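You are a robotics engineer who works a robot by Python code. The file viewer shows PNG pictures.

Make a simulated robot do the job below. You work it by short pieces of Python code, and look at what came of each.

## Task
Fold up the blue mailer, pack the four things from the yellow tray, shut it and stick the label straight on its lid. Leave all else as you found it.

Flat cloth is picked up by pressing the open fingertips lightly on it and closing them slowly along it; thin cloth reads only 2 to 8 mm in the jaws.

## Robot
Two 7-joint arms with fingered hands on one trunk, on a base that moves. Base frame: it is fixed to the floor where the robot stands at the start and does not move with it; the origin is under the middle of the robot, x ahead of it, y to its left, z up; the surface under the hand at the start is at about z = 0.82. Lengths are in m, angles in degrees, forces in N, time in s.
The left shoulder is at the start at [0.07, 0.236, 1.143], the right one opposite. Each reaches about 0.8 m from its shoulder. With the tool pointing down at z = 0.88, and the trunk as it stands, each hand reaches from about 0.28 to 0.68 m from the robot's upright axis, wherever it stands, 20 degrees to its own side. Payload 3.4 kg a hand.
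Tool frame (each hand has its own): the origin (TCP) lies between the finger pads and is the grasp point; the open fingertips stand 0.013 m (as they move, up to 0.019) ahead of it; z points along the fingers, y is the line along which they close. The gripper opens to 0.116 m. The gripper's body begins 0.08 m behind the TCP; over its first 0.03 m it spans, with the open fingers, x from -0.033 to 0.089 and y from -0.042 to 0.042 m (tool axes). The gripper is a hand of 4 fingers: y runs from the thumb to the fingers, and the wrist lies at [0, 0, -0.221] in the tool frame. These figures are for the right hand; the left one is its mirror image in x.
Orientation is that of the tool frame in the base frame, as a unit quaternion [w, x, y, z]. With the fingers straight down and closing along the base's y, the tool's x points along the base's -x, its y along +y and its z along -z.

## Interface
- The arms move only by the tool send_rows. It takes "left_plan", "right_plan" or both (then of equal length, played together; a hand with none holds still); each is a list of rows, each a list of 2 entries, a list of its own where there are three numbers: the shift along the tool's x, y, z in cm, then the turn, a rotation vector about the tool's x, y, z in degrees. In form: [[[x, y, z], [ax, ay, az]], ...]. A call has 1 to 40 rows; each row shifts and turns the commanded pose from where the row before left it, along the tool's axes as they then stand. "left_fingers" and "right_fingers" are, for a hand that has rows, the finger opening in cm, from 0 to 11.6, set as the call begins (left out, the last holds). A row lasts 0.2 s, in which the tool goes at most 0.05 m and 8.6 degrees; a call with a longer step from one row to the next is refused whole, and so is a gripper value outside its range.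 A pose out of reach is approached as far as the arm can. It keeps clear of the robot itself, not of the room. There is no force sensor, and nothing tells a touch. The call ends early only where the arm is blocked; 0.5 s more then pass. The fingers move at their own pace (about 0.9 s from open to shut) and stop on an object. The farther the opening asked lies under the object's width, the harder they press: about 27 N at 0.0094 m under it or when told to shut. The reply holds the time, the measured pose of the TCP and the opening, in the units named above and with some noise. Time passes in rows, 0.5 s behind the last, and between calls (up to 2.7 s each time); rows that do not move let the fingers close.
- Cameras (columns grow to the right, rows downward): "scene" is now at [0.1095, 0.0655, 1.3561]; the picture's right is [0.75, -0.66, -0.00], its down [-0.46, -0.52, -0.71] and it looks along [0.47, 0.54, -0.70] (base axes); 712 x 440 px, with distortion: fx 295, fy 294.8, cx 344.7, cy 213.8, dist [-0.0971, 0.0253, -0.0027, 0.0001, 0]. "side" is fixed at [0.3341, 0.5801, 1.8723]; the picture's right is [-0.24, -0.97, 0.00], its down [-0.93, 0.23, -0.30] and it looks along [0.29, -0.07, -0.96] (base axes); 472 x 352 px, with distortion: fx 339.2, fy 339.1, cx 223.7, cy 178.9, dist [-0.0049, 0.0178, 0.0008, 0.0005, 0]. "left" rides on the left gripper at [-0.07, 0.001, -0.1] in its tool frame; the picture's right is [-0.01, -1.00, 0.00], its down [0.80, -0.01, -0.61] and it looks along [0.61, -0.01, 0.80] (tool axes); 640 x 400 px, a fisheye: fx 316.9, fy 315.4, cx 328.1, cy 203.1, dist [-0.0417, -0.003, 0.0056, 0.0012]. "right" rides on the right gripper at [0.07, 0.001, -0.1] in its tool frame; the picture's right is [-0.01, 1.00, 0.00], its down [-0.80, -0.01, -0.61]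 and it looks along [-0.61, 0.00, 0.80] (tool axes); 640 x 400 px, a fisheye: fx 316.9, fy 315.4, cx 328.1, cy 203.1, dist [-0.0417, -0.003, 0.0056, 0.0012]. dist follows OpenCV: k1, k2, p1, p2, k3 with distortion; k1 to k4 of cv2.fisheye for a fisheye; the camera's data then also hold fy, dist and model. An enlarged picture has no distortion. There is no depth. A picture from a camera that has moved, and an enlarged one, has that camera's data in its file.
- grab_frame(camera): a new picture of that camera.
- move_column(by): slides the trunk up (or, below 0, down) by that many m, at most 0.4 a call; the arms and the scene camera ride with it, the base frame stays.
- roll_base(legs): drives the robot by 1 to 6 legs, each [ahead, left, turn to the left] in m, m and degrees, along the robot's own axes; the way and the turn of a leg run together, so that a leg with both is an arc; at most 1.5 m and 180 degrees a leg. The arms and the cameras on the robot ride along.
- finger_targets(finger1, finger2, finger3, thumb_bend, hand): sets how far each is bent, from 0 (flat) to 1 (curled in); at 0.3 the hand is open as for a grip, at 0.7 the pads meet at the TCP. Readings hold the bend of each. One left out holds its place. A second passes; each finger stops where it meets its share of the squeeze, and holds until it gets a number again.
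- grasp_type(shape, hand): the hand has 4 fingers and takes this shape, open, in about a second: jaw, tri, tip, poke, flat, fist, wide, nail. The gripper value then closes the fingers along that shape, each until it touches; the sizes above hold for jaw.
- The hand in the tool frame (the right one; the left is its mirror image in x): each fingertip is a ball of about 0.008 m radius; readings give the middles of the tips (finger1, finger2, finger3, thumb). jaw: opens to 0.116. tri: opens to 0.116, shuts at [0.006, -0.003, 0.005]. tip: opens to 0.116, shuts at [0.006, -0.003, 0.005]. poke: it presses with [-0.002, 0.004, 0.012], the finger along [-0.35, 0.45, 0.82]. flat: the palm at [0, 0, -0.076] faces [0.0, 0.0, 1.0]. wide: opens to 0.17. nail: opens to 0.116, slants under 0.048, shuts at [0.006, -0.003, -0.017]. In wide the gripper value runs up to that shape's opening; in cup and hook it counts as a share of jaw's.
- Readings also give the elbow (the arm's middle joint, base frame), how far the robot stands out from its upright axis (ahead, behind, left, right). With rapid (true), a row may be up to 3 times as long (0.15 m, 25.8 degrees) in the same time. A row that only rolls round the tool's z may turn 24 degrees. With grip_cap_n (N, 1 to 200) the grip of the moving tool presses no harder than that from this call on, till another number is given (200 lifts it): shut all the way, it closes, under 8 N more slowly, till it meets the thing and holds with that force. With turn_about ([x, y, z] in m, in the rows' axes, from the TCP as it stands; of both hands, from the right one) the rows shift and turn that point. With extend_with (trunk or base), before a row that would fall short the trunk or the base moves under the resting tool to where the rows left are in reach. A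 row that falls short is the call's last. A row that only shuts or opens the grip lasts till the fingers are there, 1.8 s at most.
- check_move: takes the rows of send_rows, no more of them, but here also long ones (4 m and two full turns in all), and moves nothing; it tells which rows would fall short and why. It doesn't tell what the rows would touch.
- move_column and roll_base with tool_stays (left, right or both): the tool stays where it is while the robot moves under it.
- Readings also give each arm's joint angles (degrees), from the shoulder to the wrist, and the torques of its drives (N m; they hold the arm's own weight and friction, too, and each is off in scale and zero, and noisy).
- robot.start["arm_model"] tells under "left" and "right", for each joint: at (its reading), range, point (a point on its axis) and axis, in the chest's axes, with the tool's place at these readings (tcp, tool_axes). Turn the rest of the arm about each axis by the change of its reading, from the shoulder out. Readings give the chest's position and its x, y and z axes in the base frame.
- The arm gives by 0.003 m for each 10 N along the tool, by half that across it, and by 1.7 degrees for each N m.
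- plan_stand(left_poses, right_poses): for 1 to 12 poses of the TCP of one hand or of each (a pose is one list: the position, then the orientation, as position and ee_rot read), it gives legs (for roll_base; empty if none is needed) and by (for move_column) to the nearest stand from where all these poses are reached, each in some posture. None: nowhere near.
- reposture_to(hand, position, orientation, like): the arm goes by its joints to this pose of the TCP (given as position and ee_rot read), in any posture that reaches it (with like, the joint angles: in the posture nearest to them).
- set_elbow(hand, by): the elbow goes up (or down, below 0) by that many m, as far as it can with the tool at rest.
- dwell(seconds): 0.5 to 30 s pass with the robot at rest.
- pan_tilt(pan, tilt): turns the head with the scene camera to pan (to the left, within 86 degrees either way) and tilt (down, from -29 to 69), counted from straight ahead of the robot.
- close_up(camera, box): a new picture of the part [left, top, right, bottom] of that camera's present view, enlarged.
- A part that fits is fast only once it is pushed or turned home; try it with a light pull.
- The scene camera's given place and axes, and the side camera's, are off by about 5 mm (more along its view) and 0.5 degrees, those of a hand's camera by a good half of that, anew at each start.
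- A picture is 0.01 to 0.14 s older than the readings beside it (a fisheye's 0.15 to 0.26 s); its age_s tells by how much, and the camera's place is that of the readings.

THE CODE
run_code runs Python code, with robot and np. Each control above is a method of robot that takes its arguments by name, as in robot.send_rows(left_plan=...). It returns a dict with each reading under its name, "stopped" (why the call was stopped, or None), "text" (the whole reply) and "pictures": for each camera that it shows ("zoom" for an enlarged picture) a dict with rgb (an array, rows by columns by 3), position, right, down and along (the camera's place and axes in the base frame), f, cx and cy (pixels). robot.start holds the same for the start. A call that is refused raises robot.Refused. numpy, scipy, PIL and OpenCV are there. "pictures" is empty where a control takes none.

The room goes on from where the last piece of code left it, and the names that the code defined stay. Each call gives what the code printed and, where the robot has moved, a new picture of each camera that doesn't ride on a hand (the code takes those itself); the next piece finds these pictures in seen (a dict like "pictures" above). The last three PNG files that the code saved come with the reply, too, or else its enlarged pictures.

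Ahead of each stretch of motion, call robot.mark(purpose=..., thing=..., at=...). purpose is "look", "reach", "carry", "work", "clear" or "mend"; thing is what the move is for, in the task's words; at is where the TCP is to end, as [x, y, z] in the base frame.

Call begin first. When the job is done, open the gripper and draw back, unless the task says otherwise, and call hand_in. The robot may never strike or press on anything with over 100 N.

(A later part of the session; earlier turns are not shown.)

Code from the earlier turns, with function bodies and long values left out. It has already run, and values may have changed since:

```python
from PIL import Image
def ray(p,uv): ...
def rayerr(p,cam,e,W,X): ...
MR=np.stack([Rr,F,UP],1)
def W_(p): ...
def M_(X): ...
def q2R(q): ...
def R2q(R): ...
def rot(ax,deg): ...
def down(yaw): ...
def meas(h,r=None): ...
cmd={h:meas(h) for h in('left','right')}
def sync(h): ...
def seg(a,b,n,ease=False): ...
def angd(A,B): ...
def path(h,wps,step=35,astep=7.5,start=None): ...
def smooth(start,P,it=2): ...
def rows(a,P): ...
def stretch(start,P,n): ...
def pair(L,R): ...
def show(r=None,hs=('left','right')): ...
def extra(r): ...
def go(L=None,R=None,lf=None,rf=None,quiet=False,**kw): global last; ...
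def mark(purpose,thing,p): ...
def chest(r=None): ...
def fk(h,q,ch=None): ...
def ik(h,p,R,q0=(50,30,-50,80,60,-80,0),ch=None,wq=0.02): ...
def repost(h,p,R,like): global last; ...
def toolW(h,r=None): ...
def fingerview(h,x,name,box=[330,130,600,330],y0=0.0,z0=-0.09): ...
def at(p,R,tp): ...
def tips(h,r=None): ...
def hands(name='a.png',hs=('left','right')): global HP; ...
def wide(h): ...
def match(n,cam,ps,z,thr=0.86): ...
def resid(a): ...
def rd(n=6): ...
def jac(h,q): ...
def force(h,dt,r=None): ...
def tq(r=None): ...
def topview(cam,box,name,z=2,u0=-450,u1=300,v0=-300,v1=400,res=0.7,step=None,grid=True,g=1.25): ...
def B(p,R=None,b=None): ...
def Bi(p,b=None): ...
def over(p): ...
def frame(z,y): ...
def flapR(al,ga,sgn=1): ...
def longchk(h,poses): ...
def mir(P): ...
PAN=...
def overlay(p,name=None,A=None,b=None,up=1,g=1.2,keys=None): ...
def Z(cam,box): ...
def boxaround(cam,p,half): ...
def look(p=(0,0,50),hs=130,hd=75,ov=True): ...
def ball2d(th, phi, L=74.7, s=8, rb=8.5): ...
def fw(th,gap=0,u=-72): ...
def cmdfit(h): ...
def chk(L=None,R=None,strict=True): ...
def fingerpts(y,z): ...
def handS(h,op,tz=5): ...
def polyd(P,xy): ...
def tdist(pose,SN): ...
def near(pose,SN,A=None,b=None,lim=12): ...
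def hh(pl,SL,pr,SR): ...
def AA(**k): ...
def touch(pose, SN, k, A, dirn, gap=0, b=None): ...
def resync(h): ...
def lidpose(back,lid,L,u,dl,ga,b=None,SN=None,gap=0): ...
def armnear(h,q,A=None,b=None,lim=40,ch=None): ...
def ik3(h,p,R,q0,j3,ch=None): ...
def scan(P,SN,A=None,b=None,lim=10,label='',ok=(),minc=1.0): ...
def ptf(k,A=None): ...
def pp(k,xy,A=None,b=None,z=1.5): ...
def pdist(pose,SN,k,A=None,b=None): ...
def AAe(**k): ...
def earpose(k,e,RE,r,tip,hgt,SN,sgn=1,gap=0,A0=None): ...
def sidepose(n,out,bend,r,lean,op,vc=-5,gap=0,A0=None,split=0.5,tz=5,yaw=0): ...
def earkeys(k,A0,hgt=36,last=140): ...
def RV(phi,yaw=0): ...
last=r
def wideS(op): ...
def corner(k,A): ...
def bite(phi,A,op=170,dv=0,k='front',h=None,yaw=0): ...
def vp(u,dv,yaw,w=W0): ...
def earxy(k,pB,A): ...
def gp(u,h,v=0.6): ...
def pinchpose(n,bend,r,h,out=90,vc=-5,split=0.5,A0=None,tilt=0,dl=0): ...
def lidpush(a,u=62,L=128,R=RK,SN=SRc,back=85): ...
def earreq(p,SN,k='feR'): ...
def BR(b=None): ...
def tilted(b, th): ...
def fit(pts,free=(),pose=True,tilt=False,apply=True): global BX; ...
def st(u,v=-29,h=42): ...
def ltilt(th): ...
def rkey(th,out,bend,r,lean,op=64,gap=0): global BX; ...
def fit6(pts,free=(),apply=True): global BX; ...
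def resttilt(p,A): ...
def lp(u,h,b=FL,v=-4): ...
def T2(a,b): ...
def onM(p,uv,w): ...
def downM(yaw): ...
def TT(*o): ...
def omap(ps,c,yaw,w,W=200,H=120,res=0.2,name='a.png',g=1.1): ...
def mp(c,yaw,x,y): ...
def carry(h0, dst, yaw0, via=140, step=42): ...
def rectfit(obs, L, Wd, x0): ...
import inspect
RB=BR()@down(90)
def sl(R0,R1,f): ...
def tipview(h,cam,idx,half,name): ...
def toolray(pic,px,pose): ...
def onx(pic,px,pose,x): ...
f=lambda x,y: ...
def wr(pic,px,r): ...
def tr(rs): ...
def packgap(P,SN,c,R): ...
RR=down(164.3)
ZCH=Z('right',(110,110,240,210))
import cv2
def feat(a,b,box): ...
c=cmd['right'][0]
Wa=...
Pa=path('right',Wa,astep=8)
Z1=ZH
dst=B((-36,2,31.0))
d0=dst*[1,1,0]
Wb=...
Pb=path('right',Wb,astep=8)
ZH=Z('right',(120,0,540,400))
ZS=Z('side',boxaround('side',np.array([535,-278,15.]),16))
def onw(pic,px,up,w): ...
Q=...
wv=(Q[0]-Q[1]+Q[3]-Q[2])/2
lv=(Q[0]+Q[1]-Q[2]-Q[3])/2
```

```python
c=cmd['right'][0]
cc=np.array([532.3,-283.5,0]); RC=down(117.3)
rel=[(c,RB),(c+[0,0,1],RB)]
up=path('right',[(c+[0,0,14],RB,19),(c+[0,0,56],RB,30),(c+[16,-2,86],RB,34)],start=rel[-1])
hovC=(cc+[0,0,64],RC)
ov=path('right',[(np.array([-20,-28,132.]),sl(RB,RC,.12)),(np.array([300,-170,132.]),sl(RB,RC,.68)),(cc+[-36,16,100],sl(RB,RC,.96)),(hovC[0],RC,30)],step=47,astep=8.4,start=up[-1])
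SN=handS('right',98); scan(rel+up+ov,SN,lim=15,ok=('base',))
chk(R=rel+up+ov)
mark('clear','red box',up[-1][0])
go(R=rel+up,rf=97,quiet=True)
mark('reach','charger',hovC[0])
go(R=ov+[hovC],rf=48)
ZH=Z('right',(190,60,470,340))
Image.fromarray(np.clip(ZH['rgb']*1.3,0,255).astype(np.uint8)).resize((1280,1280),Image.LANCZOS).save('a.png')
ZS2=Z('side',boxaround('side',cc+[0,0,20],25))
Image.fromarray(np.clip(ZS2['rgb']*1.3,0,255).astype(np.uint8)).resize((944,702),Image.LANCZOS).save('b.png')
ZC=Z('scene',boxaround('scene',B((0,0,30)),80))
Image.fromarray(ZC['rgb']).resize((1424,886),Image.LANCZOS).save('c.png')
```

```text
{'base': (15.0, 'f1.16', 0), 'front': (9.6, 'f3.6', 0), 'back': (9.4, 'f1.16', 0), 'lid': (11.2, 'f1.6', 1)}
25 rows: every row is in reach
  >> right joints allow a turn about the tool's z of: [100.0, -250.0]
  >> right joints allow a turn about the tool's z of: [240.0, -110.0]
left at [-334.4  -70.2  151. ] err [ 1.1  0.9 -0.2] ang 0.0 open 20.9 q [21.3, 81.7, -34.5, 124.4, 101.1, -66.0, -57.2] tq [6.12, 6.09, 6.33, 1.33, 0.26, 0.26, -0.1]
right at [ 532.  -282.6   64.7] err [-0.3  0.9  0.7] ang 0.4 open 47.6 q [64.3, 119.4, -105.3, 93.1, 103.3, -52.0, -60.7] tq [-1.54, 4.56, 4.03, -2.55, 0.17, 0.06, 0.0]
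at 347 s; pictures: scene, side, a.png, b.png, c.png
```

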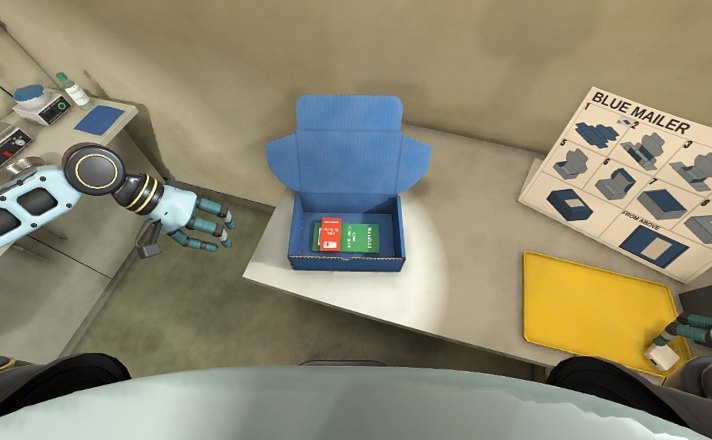

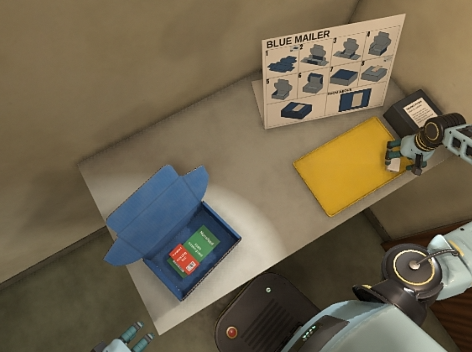

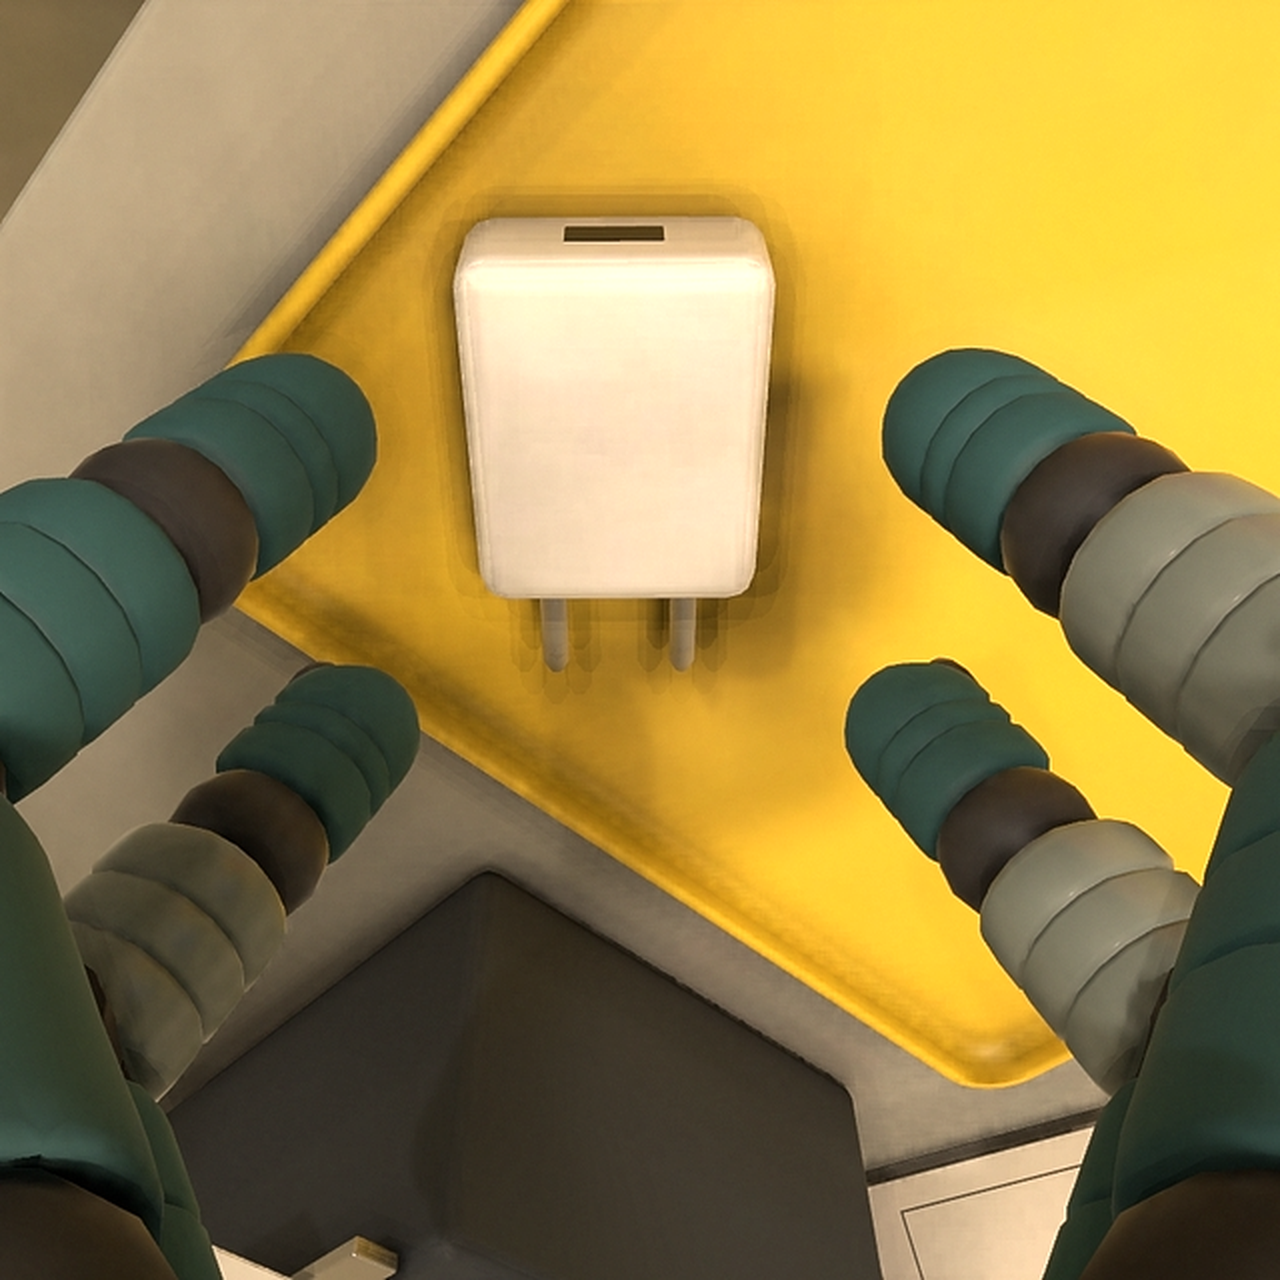

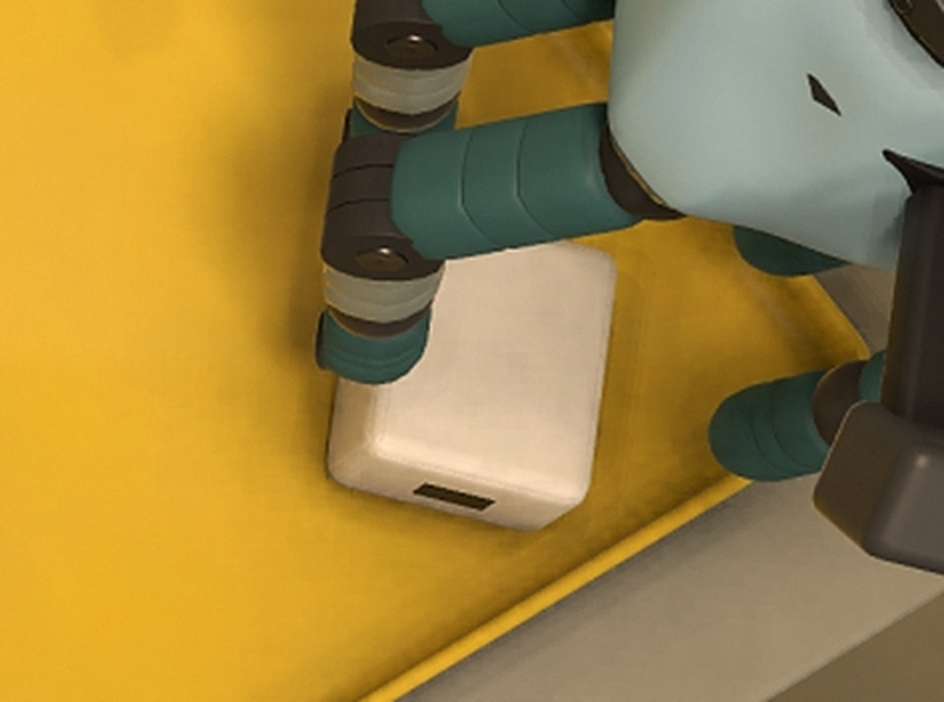

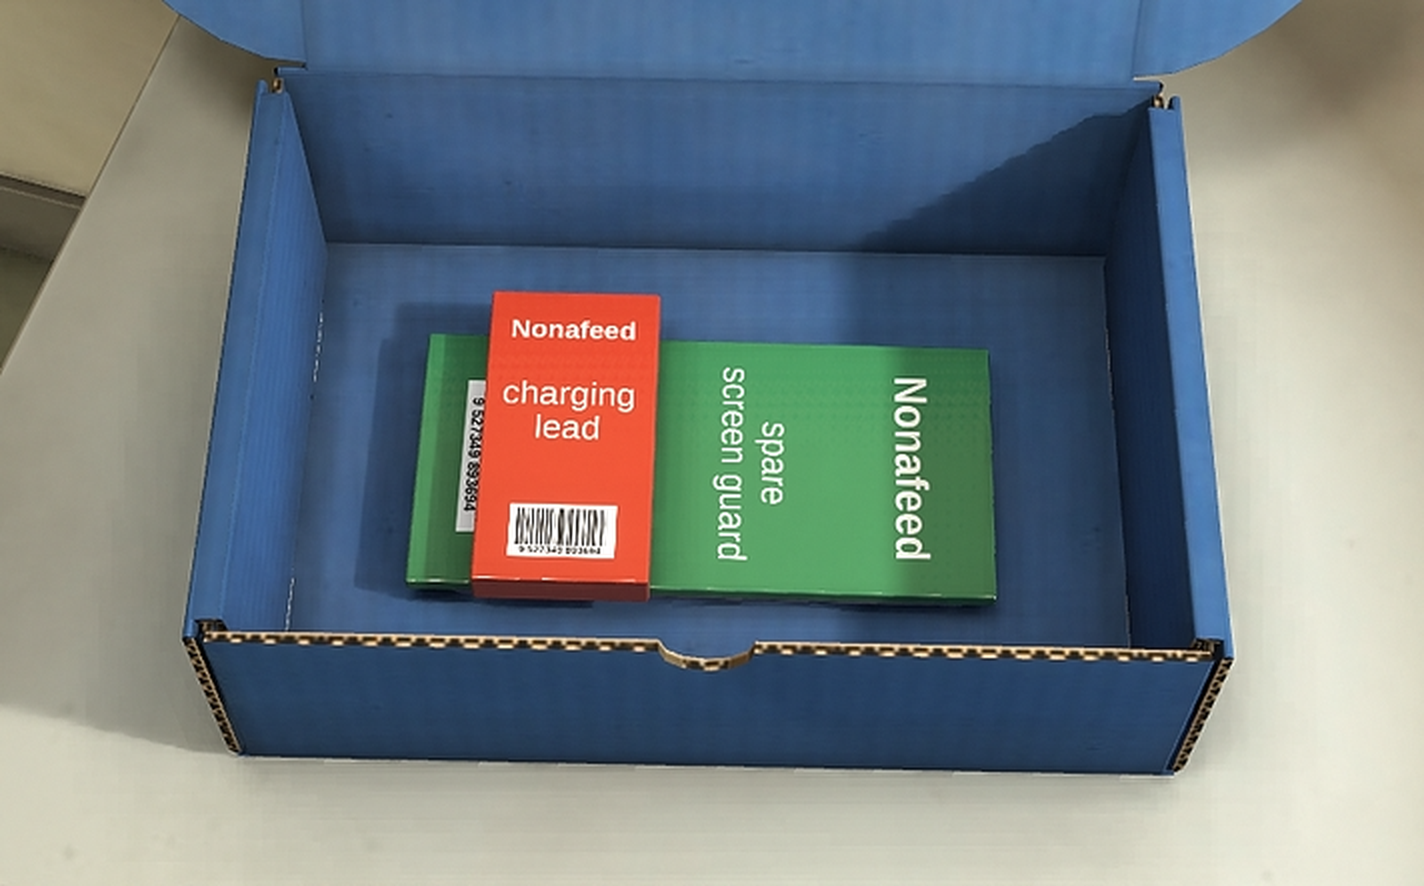

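```python
pose=meas('right')
def onzt(pic,px,z,pose,up=2):
    o,d=toolray(pic,np.array(px)/up,pose); return (o+d*(z-o[2])/d[2]).round(1)
for z in(38,41):
    q=np.array([onzt(ZH,px,z,pose) for px in((453,262),(777,258),(753,598),(483,598))]); print(q.tolist(),q.mean(0))
print('bottom edge',[onzt(ZH,(610,216),z,pose) for z in(57,60)])
print('rim',[onzt(ZH,px,54,pose) for px in((570,0),(290,335))])
print(TT((ZH,(455,264),2),(ZS,(708,622),2)),TT((ZH,(485,596),2),(ZS,(756,238),2)),TT((ZH,(775,260),2),(ZS,(369,532),2)),TT((ZH,(557,668),2),(ZS,(660,85),2)))
HL1=robot.grab_frame(camera='right')['pictures']['right']; Image.fromarray(HL1['rgb']).resize((1280,800),Image.LANCZOS).save('a.png')
ZL1=Z('right',(130,200,400,400)); Image.fromarray(np.clip(ZL1['rgb']*1.3,0,255).astype(np.uint8)).resize((1280,1280),Image.LANCZOS).save('b.png')
```

```text
[[22.4, -19.9, 38.0], [22.6, 16.8, 38.0], [-24.2, 16.8, 38.0], [-24.0, -20.1, 38.0]] [-0.8 -1.6 38. ]
[[21.3, -20.3, 41.0], [21.5, 17.2, 41.0], [-26.3, 17.1, 41.0], [-26.1, -20.6, 41.0]] [-2.4  -1.65 41.  ]
bottom edge [array([21.4, -2.3, 57. ]), array([20.4, -2.3, 60. ])]
rim [array([46.2, -6.4, 54. ]), array([  7.1, -44.6,  54. ])]
(array([ 522.7, -310.5,   22.2]), array([0.7, 0.7])) (array([ 560.8, -289.2,   26.6]), array([1.1, 1.1])) (array([ 504.7, -277.8,   24.6]), array([0.4, 0.4])) (array([ 573.9, -272.6,   18.3]), array([0.9, 0.9]))
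at 347 s; pictures: a.png, b.png
```

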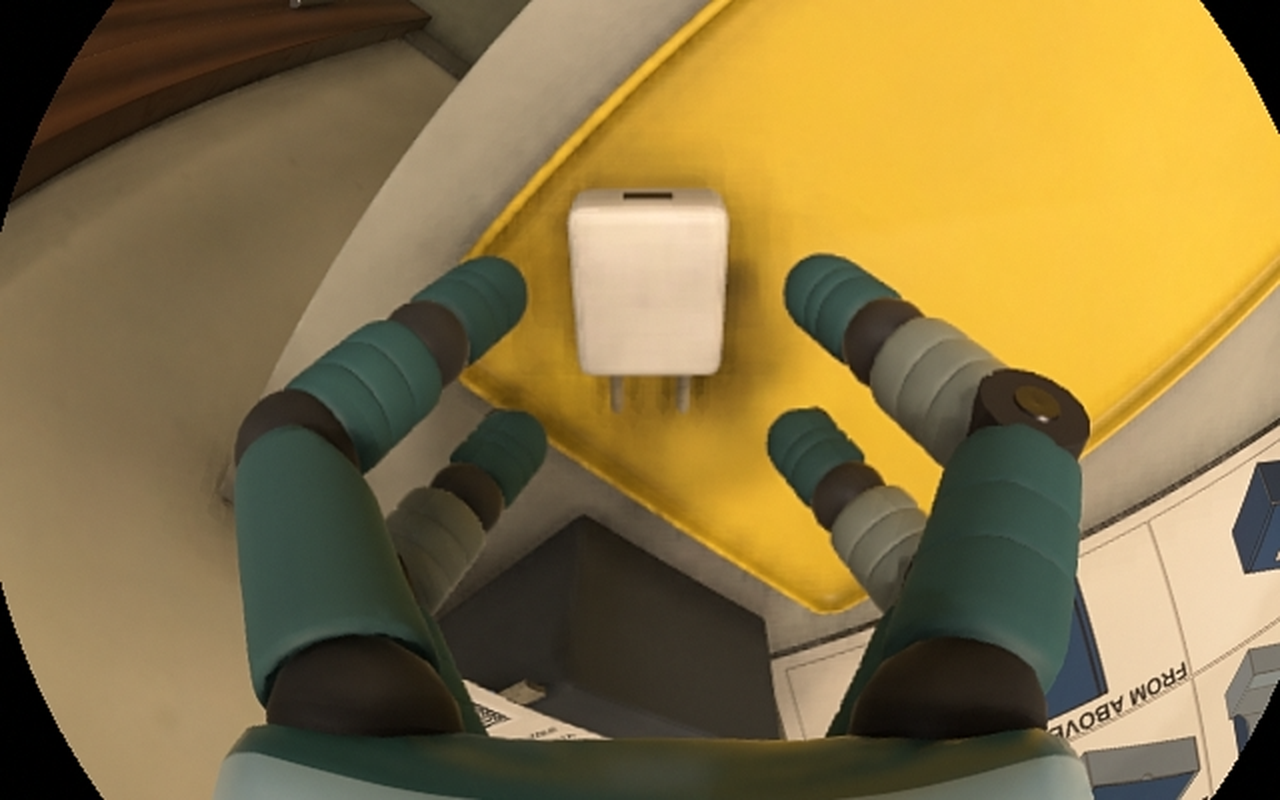

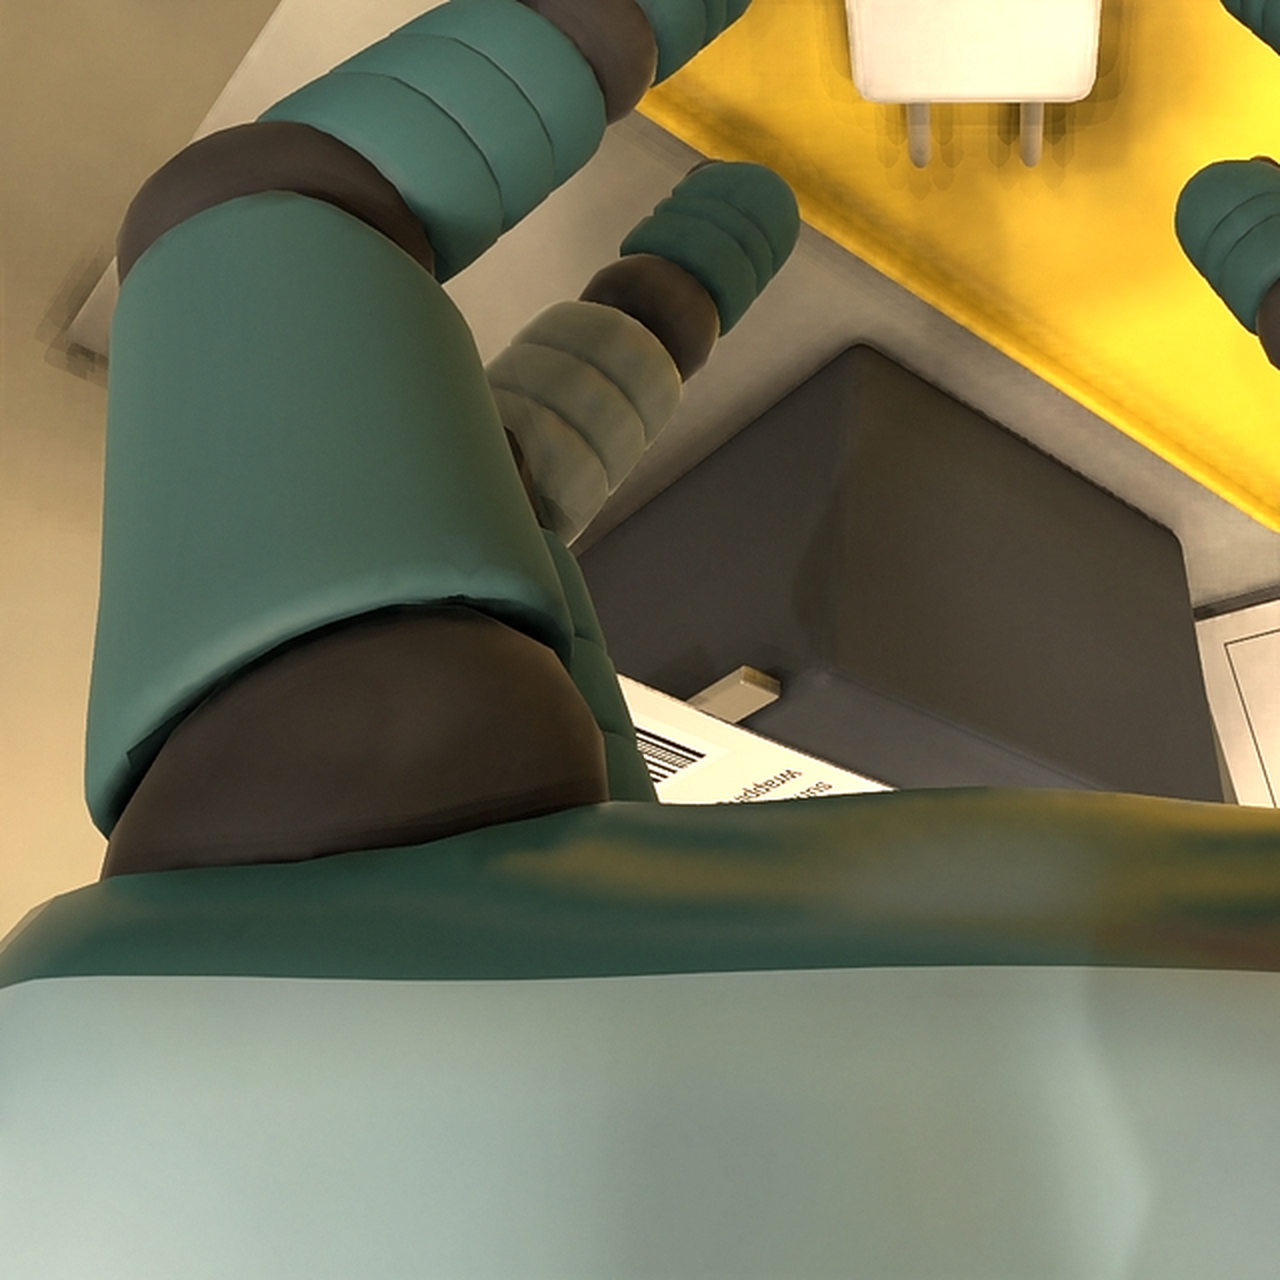

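```python
print('right rim',[onzt(ZH,px,54,pose) for px in((420,690),(700,880))],'dispenser corner',onzt(ZH,(488,872),64,pose))
p,R=pose; gc=cmd['right'][0]*[1,1,0]+R[:,0]*(-18.5)-R[:,1]*1.3
t0=tq()
mark('reach','charger',gc+[0,0,22.5])
P=[(gc+[0,0,50]+R[:,0]*6,RC),(gc+[0,0,36],RC),(gc+[0,0,27],RC),(gc+[0,0,22],RC)]
chk(R=P)
go(R=P)
print(force('right',tq()['right']-t0['right']))
go(R=[cmd['right']]*2,rf=0,grip_cap_n=12)
print(np.round(np.array(last['right_fingertips'])*1000,1))
Z0=Z('right',(190,60,470,340))
Image.fromarray(np.clip(Z0['rgb']*1.2,0,255).astype(np.uint8)).resize((960,960),Image.LANCZOS).save('a.png')
ft=np.array(last['right_fingertips'])*1000
if ft[0,1]-ft[3,1]>44:
    mark('carry','charger',B((52,1,35)))
    go(R=[(gc+[0,0,28],RC),(gc+[-3,2,38],RC),(gc+[-8,6,50],RC)])
    print(np.round(np.array(last['right_fingertips'])*1000,1))
    ZH=Z('right',(190,60,470,340))
    Image.fromarray(np.clip(ZH['rgb']*1.2,0,255).astype(np.uint8)).resize((960,960),Image.LANCZOS).save('b.png')
    ZC=Z('scene',boxaround('scene',gc+[-15,0,40],35))
    Image.fromarray(np.clip(ZC['rgb']*1.3,0,255).astype(np.uint8)).resize((1424,886),Image.LANCZOS).save('c.png')
```

```text
right rim [array([-53.1, -34.1,  54. ]), array([-98.6,  12.5,  54. ])] dispenser corner [-107.1  -28.1   64. ]
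4 rows: every row is in reach
  >> right joints allow a turn about the tool's z of: [240.0, -110.0]
left at [-334.2  -70.   151. ] err [ 1.2  1.  -0.2] ang 0.0 open 20.9 q [21.3, 81.7, -34.5, 124.4, 101.1, -66.0, -57.2] tq [6.24, 5.58, 6.24, 1.32, 0.19, 0.23, -0.11]
right at [ 549.  -276.5   22.1] err [-0.3 -0.4  0.1] ang 0.4 open 47.6 q [66.4, 110.8, -113.1, 83.0, 108.3, -46.9, -64.9] tq [-1.1, 4.58, 3.51, -1.87, 0.16, 0.1, 0.03]
[ 0.2 -0.3  2.2]
  >> right joints allow a turn about the tool's z of: [240.0, -110.0]
left at [-334.4  -70.1  151. ] err [ 1.   1.  -0.2] ang 0.1 open 20.9 q [21.3, 81.7, -34.5, 124.4, 101.1, -66.0, -57.2] tq [6.0, 6.03, 6.1, 1.45, 0.2, 0.28, -0.09]
right at [ 548.8 -276.6   22.3] err [-0.5 -0.5  0.3] ang 0.4 open 30.0 q [66.4, 110.8, -113.1, 83.1, 108.2, -46.8, -64.8] tq [-0.77, 4.99, 3.19, -2.55, 0.26, 0.04, -0.02]
[[ 18.2  26.3   4.1]
 [-18.   18.1   4.6]
 [-19.7 -18.2   5.7]
 [ 17.1 -25.1   4. ]]
  >> right joints allow a turn about the tool's z of: [240.0, -110.0]
left at [-334.4  -70.2  151. ] err [ 1.   0.9 -0.2] ang 0.1 open 20.9 q [21.3, 81.7, -34.5, 124.4, 101.1, -66.0, -57.1] tq [5.91, 6.54, 6.37, 1.44, 0.24, 0.29, -0.1]
right at [ 541.3 -269.7   49.8] err [ 0.   0.4 -0.2] ang 0.3 open 29.9 q [64.7, 114.7, -106.8, 88.3, 104.8, -50.9, -61.4] tq [-0.49, 5.62, 4.39, -2.35, 0.28, -0.08, -0.04]
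[[ 19.7  24.9   4.2]
 [-18.7  17.1   3.4]
 [-19.1 -16.5   4. ]
 [ 18.  -24.2   4.1]]
at 351 s; pictures: scene, side, a.png, b.png, c.png
```

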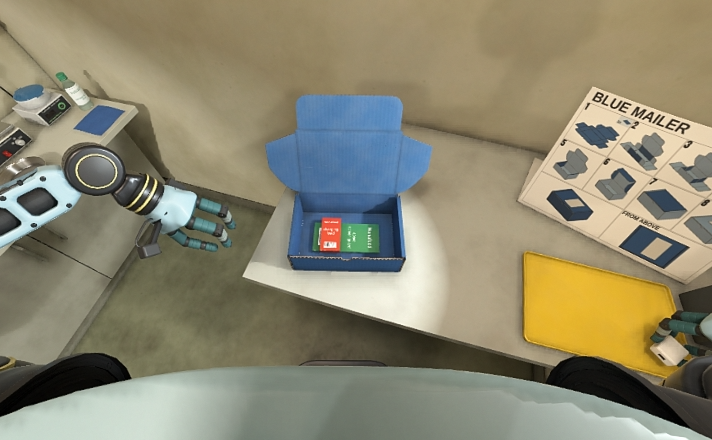

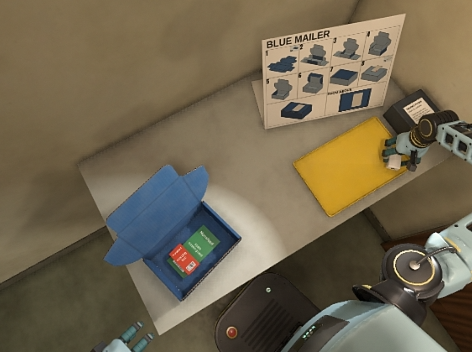

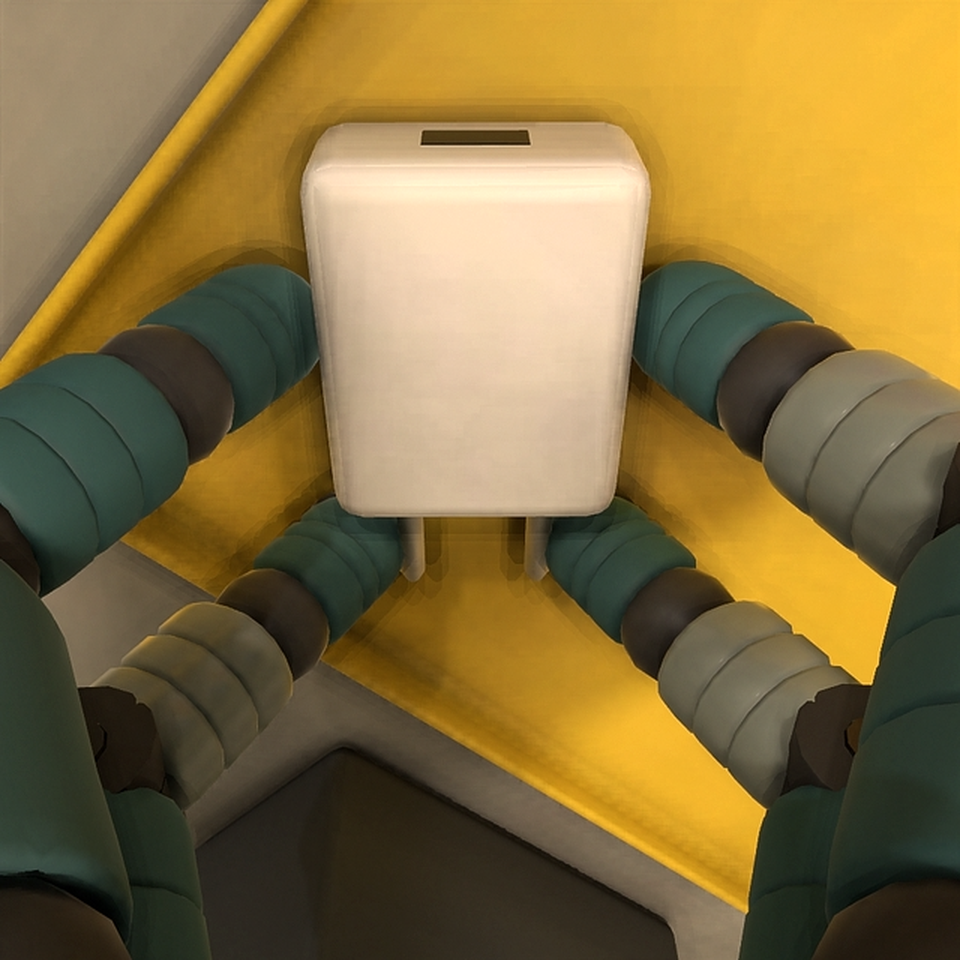

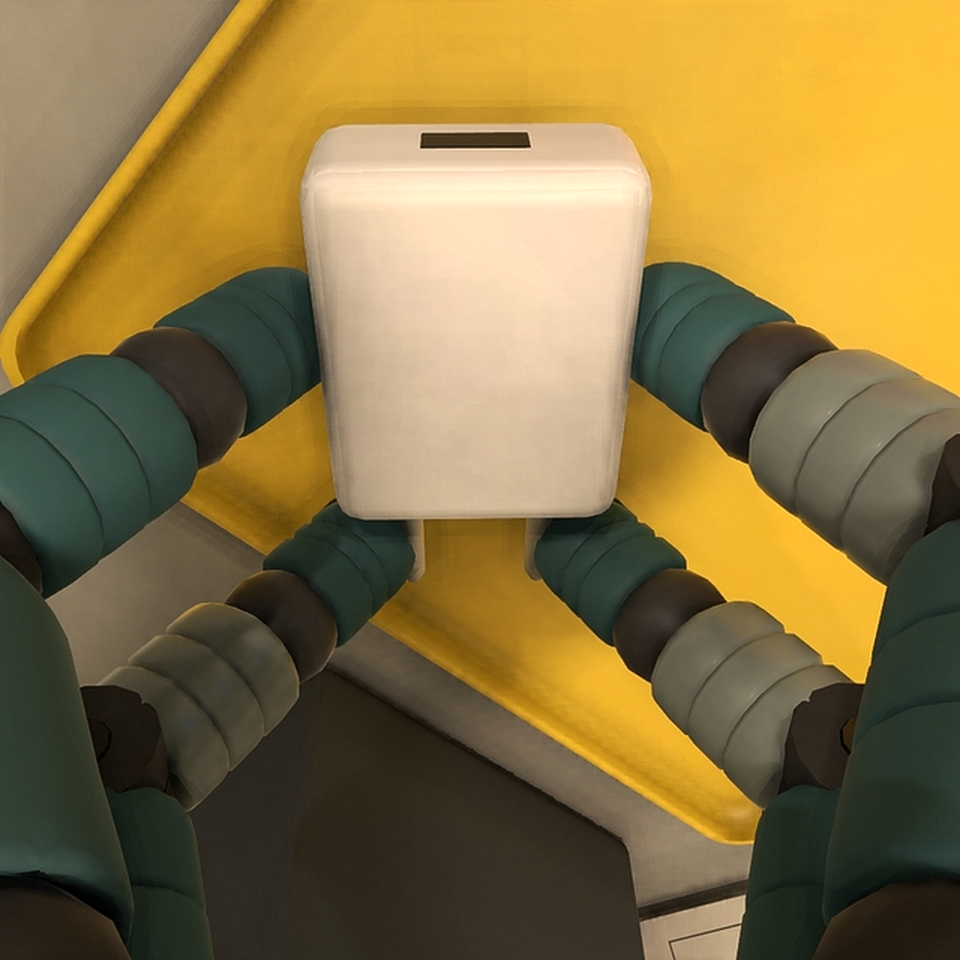

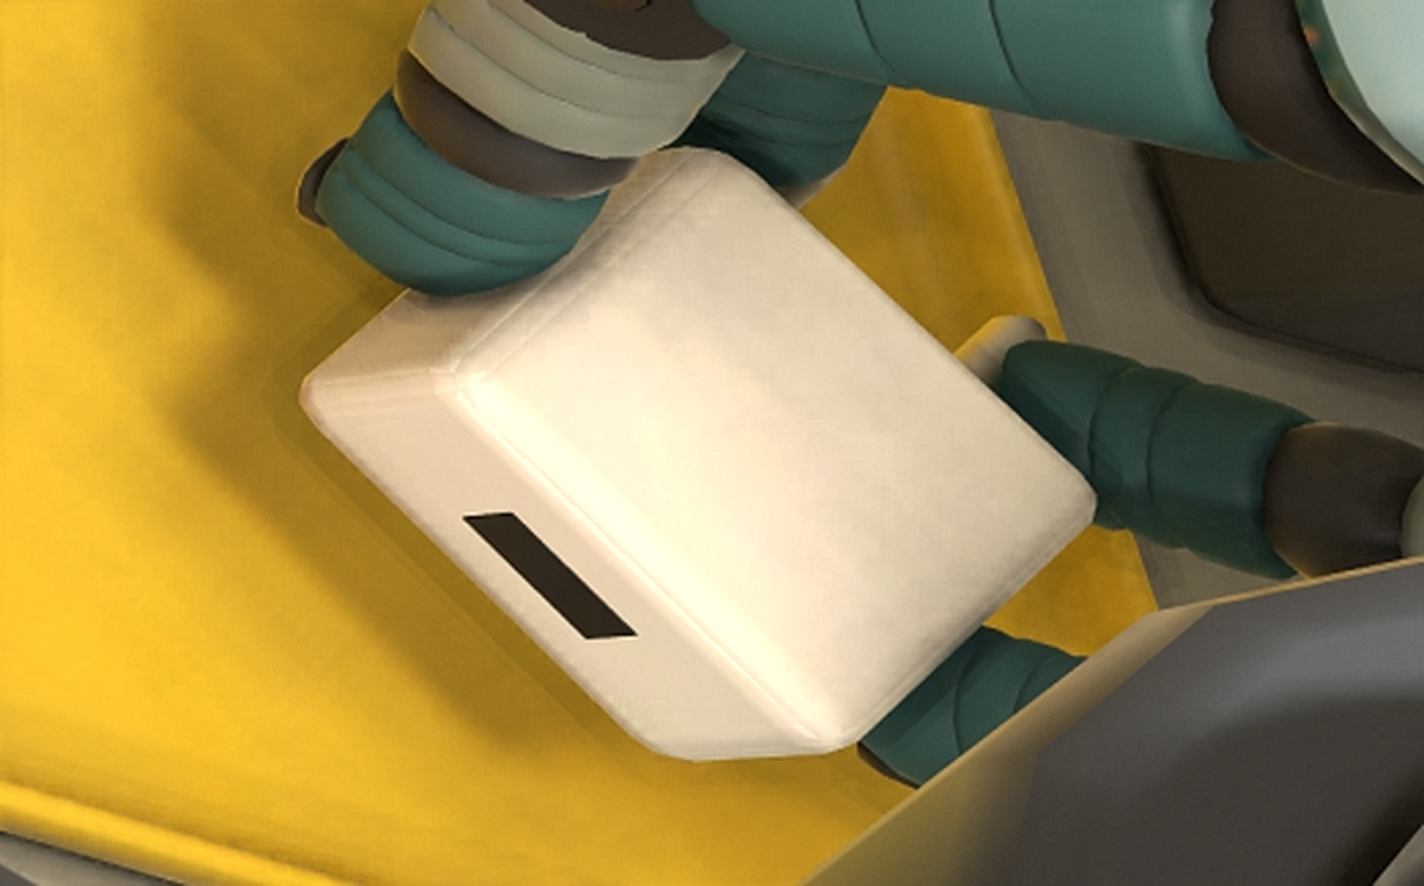

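```python
dst=B((45,1.5,33.5)); d0=dst*[1,1,0]; c=cmd['right'][0]
W=[(c+[-22,14,16],sl(RC,RB,.04),30),(np.array([400,-185,88.]),sl(RC,RB,.3),44),(np.array([190,-72,112.]),sl(RC,RB,.75),46),(np.array([50,-18,120.]),RB,42),(d0+[26,0,114],RB,38),(d0+[4,0,98],RB,28),(d0+[0,0,74],RB,26),(d0+[0,0,44],RB,18),(dst,RB,7)]
P=path('right',W,astep=8); scan(P,handS('right',40),lim=18); chk(R=P)
mark('carry','charger',dst)
go(R=P)
ZH=Z('right',(120,0,540,400))
Image.fromarray(ZH['rgb']).resize((960,960),Image.LANCZOS).save('c.png')
look((0,60,110),170,100)
```

```text
{'front': (16.9, 'f3.6', 24), 'base': (17.5, 'f1.16', 24)}
25 rows: every row is in reach
  >> right joints allow a turn about the tool's z of: [140.0, -240.0]
left at [-335.9  -72.3  149.3] err [-0.5 -1.2 -1.9] ang 0.1 open 20.9 q [21.1, 81.9, -34.6, 124.5, 101.1, -65.7, -57.2] tq [6.76, 5.47, 6.16, 1.08, 0.2, 0.19, -0.1]
right at [-57.   -6.9  39.2] err [-3.7 -1.   5.7] ang 0.6 open 27.6 q [64.4, 25.2, -89.1, 94.3, 65.5, -81.8, 71.4] tq [7.63, -1.06, 2.62, 0.35, 0.25, 0.21, 0.02]
at 356 s; pictures: scene, side, c.png, a.png, b.png
```

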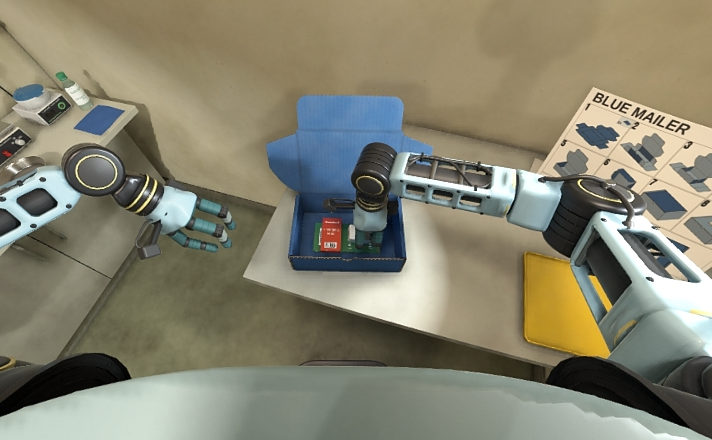

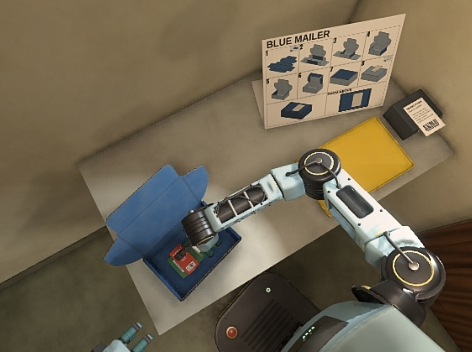

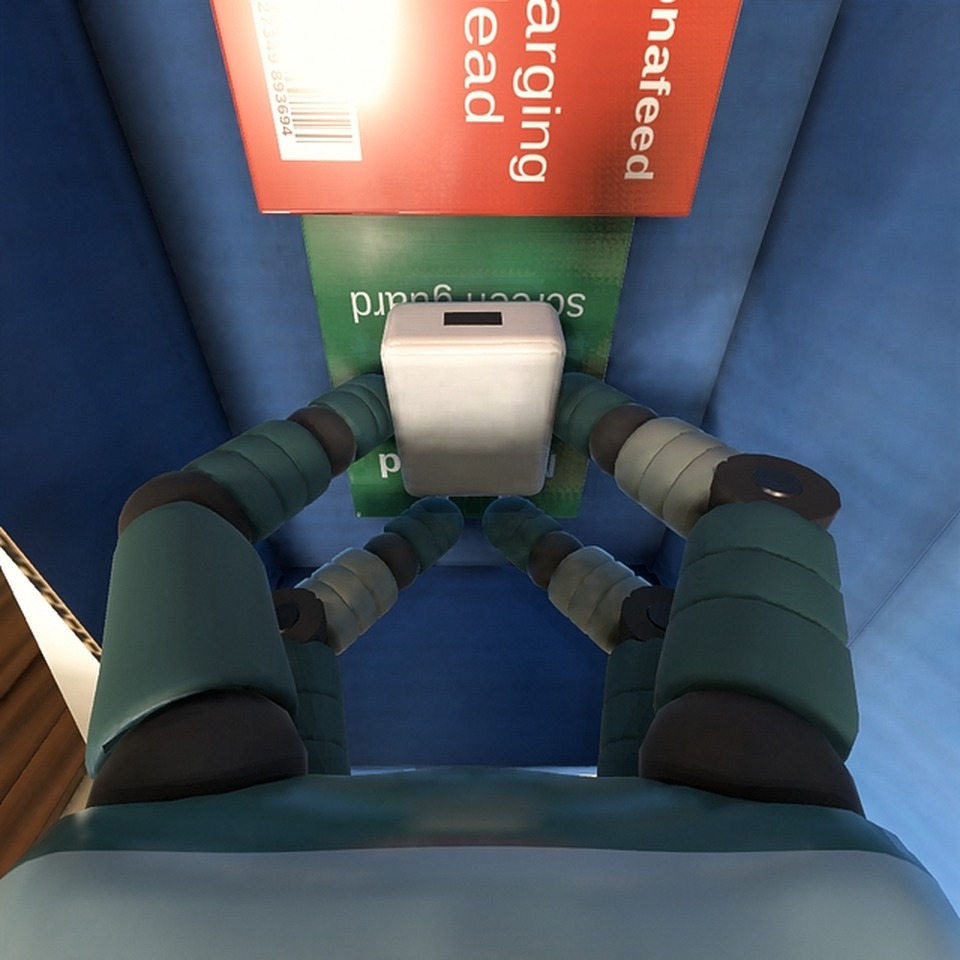

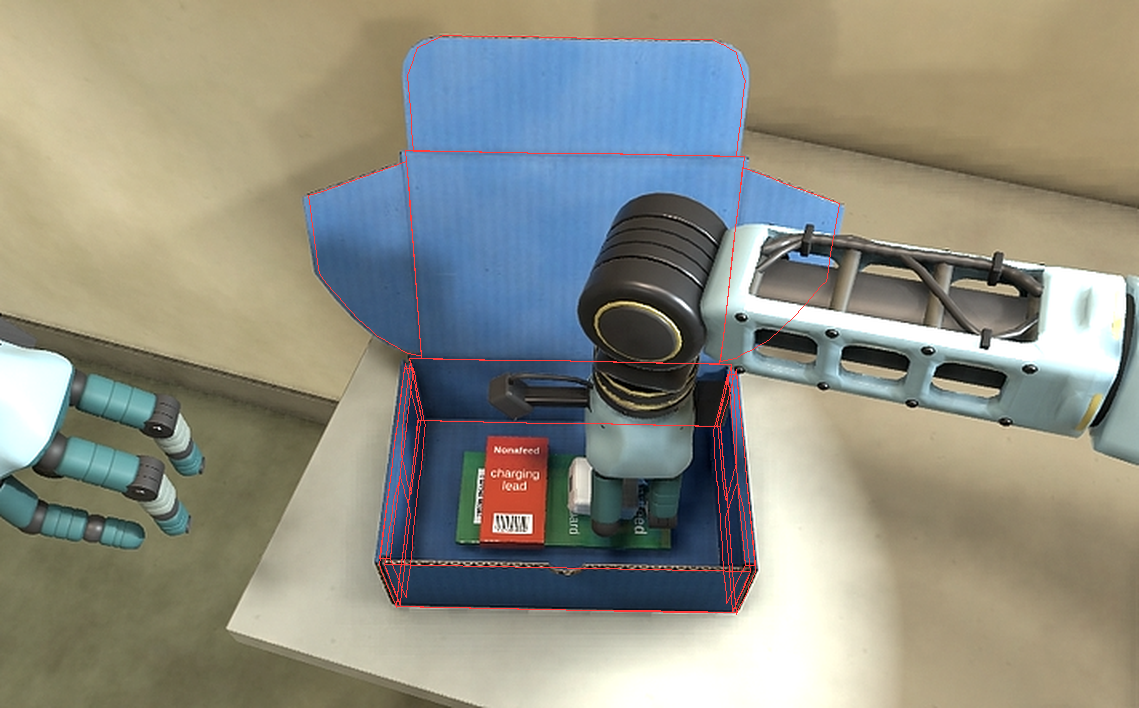

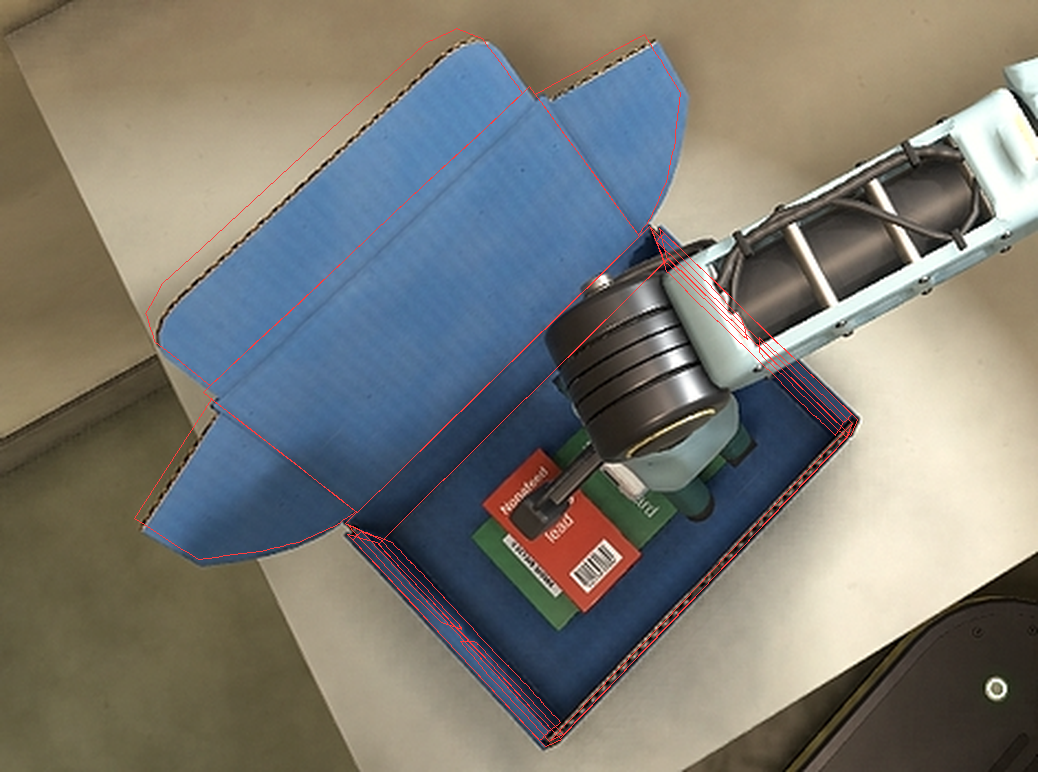

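```python
c=cmd['right'][0]
P=[(c+[0,0,3],RB),(c+[0,0,4],RB),(c+[0,0,6],RB)]
P+=path('right',[(c+[0,0,26],RB,20),(c+[4,0,62],RB,30),(c+[22,-2,90],RB,34)],start=P[-1])
scan(P,handS('right',58),lim=15); chk(R=P)
mark('clear','charger',P[-1][0])
go(R=P,rf=56)
ZH=Z('right',(120,0,540,400))
Image.fromarray(ZH['rgb']).resize((960,960),Image.LANCZOS).save('c.png')
look((0,60,110),170,100,ov=False)
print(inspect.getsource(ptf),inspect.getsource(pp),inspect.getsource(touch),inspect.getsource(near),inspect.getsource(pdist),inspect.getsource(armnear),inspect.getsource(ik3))
for k in('lid','tuck','flR','flL','back','front'): print(k,PAN[k])
```

```text
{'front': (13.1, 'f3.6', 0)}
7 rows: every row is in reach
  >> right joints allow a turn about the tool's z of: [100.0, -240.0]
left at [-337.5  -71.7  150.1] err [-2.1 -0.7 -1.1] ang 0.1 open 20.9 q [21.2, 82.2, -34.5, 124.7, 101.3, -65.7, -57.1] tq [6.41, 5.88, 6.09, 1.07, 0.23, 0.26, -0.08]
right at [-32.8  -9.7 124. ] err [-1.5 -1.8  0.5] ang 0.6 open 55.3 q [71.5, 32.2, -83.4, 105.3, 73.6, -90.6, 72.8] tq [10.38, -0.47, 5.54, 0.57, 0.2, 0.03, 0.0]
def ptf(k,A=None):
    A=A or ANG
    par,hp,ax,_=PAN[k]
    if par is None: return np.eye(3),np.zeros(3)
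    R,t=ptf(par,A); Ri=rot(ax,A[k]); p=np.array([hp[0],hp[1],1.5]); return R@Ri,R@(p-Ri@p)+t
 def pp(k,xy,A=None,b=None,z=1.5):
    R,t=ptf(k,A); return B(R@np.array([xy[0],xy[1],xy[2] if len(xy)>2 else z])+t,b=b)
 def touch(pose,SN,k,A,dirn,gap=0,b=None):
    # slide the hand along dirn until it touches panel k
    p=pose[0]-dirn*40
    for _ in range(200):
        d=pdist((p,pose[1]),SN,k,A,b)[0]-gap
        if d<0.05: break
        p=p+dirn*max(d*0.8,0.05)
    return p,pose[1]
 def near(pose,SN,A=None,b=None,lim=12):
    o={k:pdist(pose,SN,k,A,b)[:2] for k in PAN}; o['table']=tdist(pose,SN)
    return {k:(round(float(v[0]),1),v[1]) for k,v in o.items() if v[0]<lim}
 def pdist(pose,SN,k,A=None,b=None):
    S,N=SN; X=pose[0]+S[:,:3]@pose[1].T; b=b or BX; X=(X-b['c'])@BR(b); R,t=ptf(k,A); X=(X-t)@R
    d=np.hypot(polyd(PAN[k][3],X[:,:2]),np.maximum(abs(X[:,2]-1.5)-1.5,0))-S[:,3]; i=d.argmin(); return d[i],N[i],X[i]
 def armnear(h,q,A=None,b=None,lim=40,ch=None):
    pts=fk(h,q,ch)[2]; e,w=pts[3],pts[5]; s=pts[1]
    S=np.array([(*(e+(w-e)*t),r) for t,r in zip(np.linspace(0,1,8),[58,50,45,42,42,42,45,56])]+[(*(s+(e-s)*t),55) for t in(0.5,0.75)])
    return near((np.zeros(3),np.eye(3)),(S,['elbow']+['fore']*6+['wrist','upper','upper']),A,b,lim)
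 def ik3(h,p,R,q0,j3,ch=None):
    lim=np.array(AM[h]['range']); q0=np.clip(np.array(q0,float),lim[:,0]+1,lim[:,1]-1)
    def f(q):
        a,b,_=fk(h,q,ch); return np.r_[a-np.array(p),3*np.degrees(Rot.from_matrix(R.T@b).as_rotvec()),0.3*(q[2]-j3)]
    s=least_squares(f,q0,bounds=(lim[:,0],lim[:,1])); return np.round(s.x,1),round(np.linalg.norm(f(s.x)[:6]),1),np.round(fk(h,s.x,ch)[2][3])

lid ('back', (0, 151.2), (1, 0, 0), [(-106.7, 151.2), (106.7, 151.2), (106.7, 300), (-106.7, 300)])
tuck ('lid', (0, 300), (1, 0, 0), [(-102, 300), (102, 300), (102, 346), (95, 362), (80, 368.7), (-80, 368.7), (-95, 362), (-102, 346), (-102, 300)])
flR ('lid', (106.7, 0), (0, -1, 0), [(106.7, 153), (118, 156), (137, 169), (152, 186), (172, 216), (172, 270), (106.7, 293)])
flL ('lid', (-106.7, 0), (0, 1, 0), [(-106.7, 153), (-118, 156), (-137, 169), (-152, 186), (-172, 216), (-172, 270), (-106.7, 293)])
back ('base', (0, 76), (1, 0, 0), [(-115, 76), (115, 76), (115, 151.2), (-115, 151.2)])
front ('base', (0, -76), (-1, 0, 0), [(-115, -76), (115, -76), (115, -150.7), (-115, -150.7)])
at 359 s; pictures: scene, side, c.png, a.png, b.png
```

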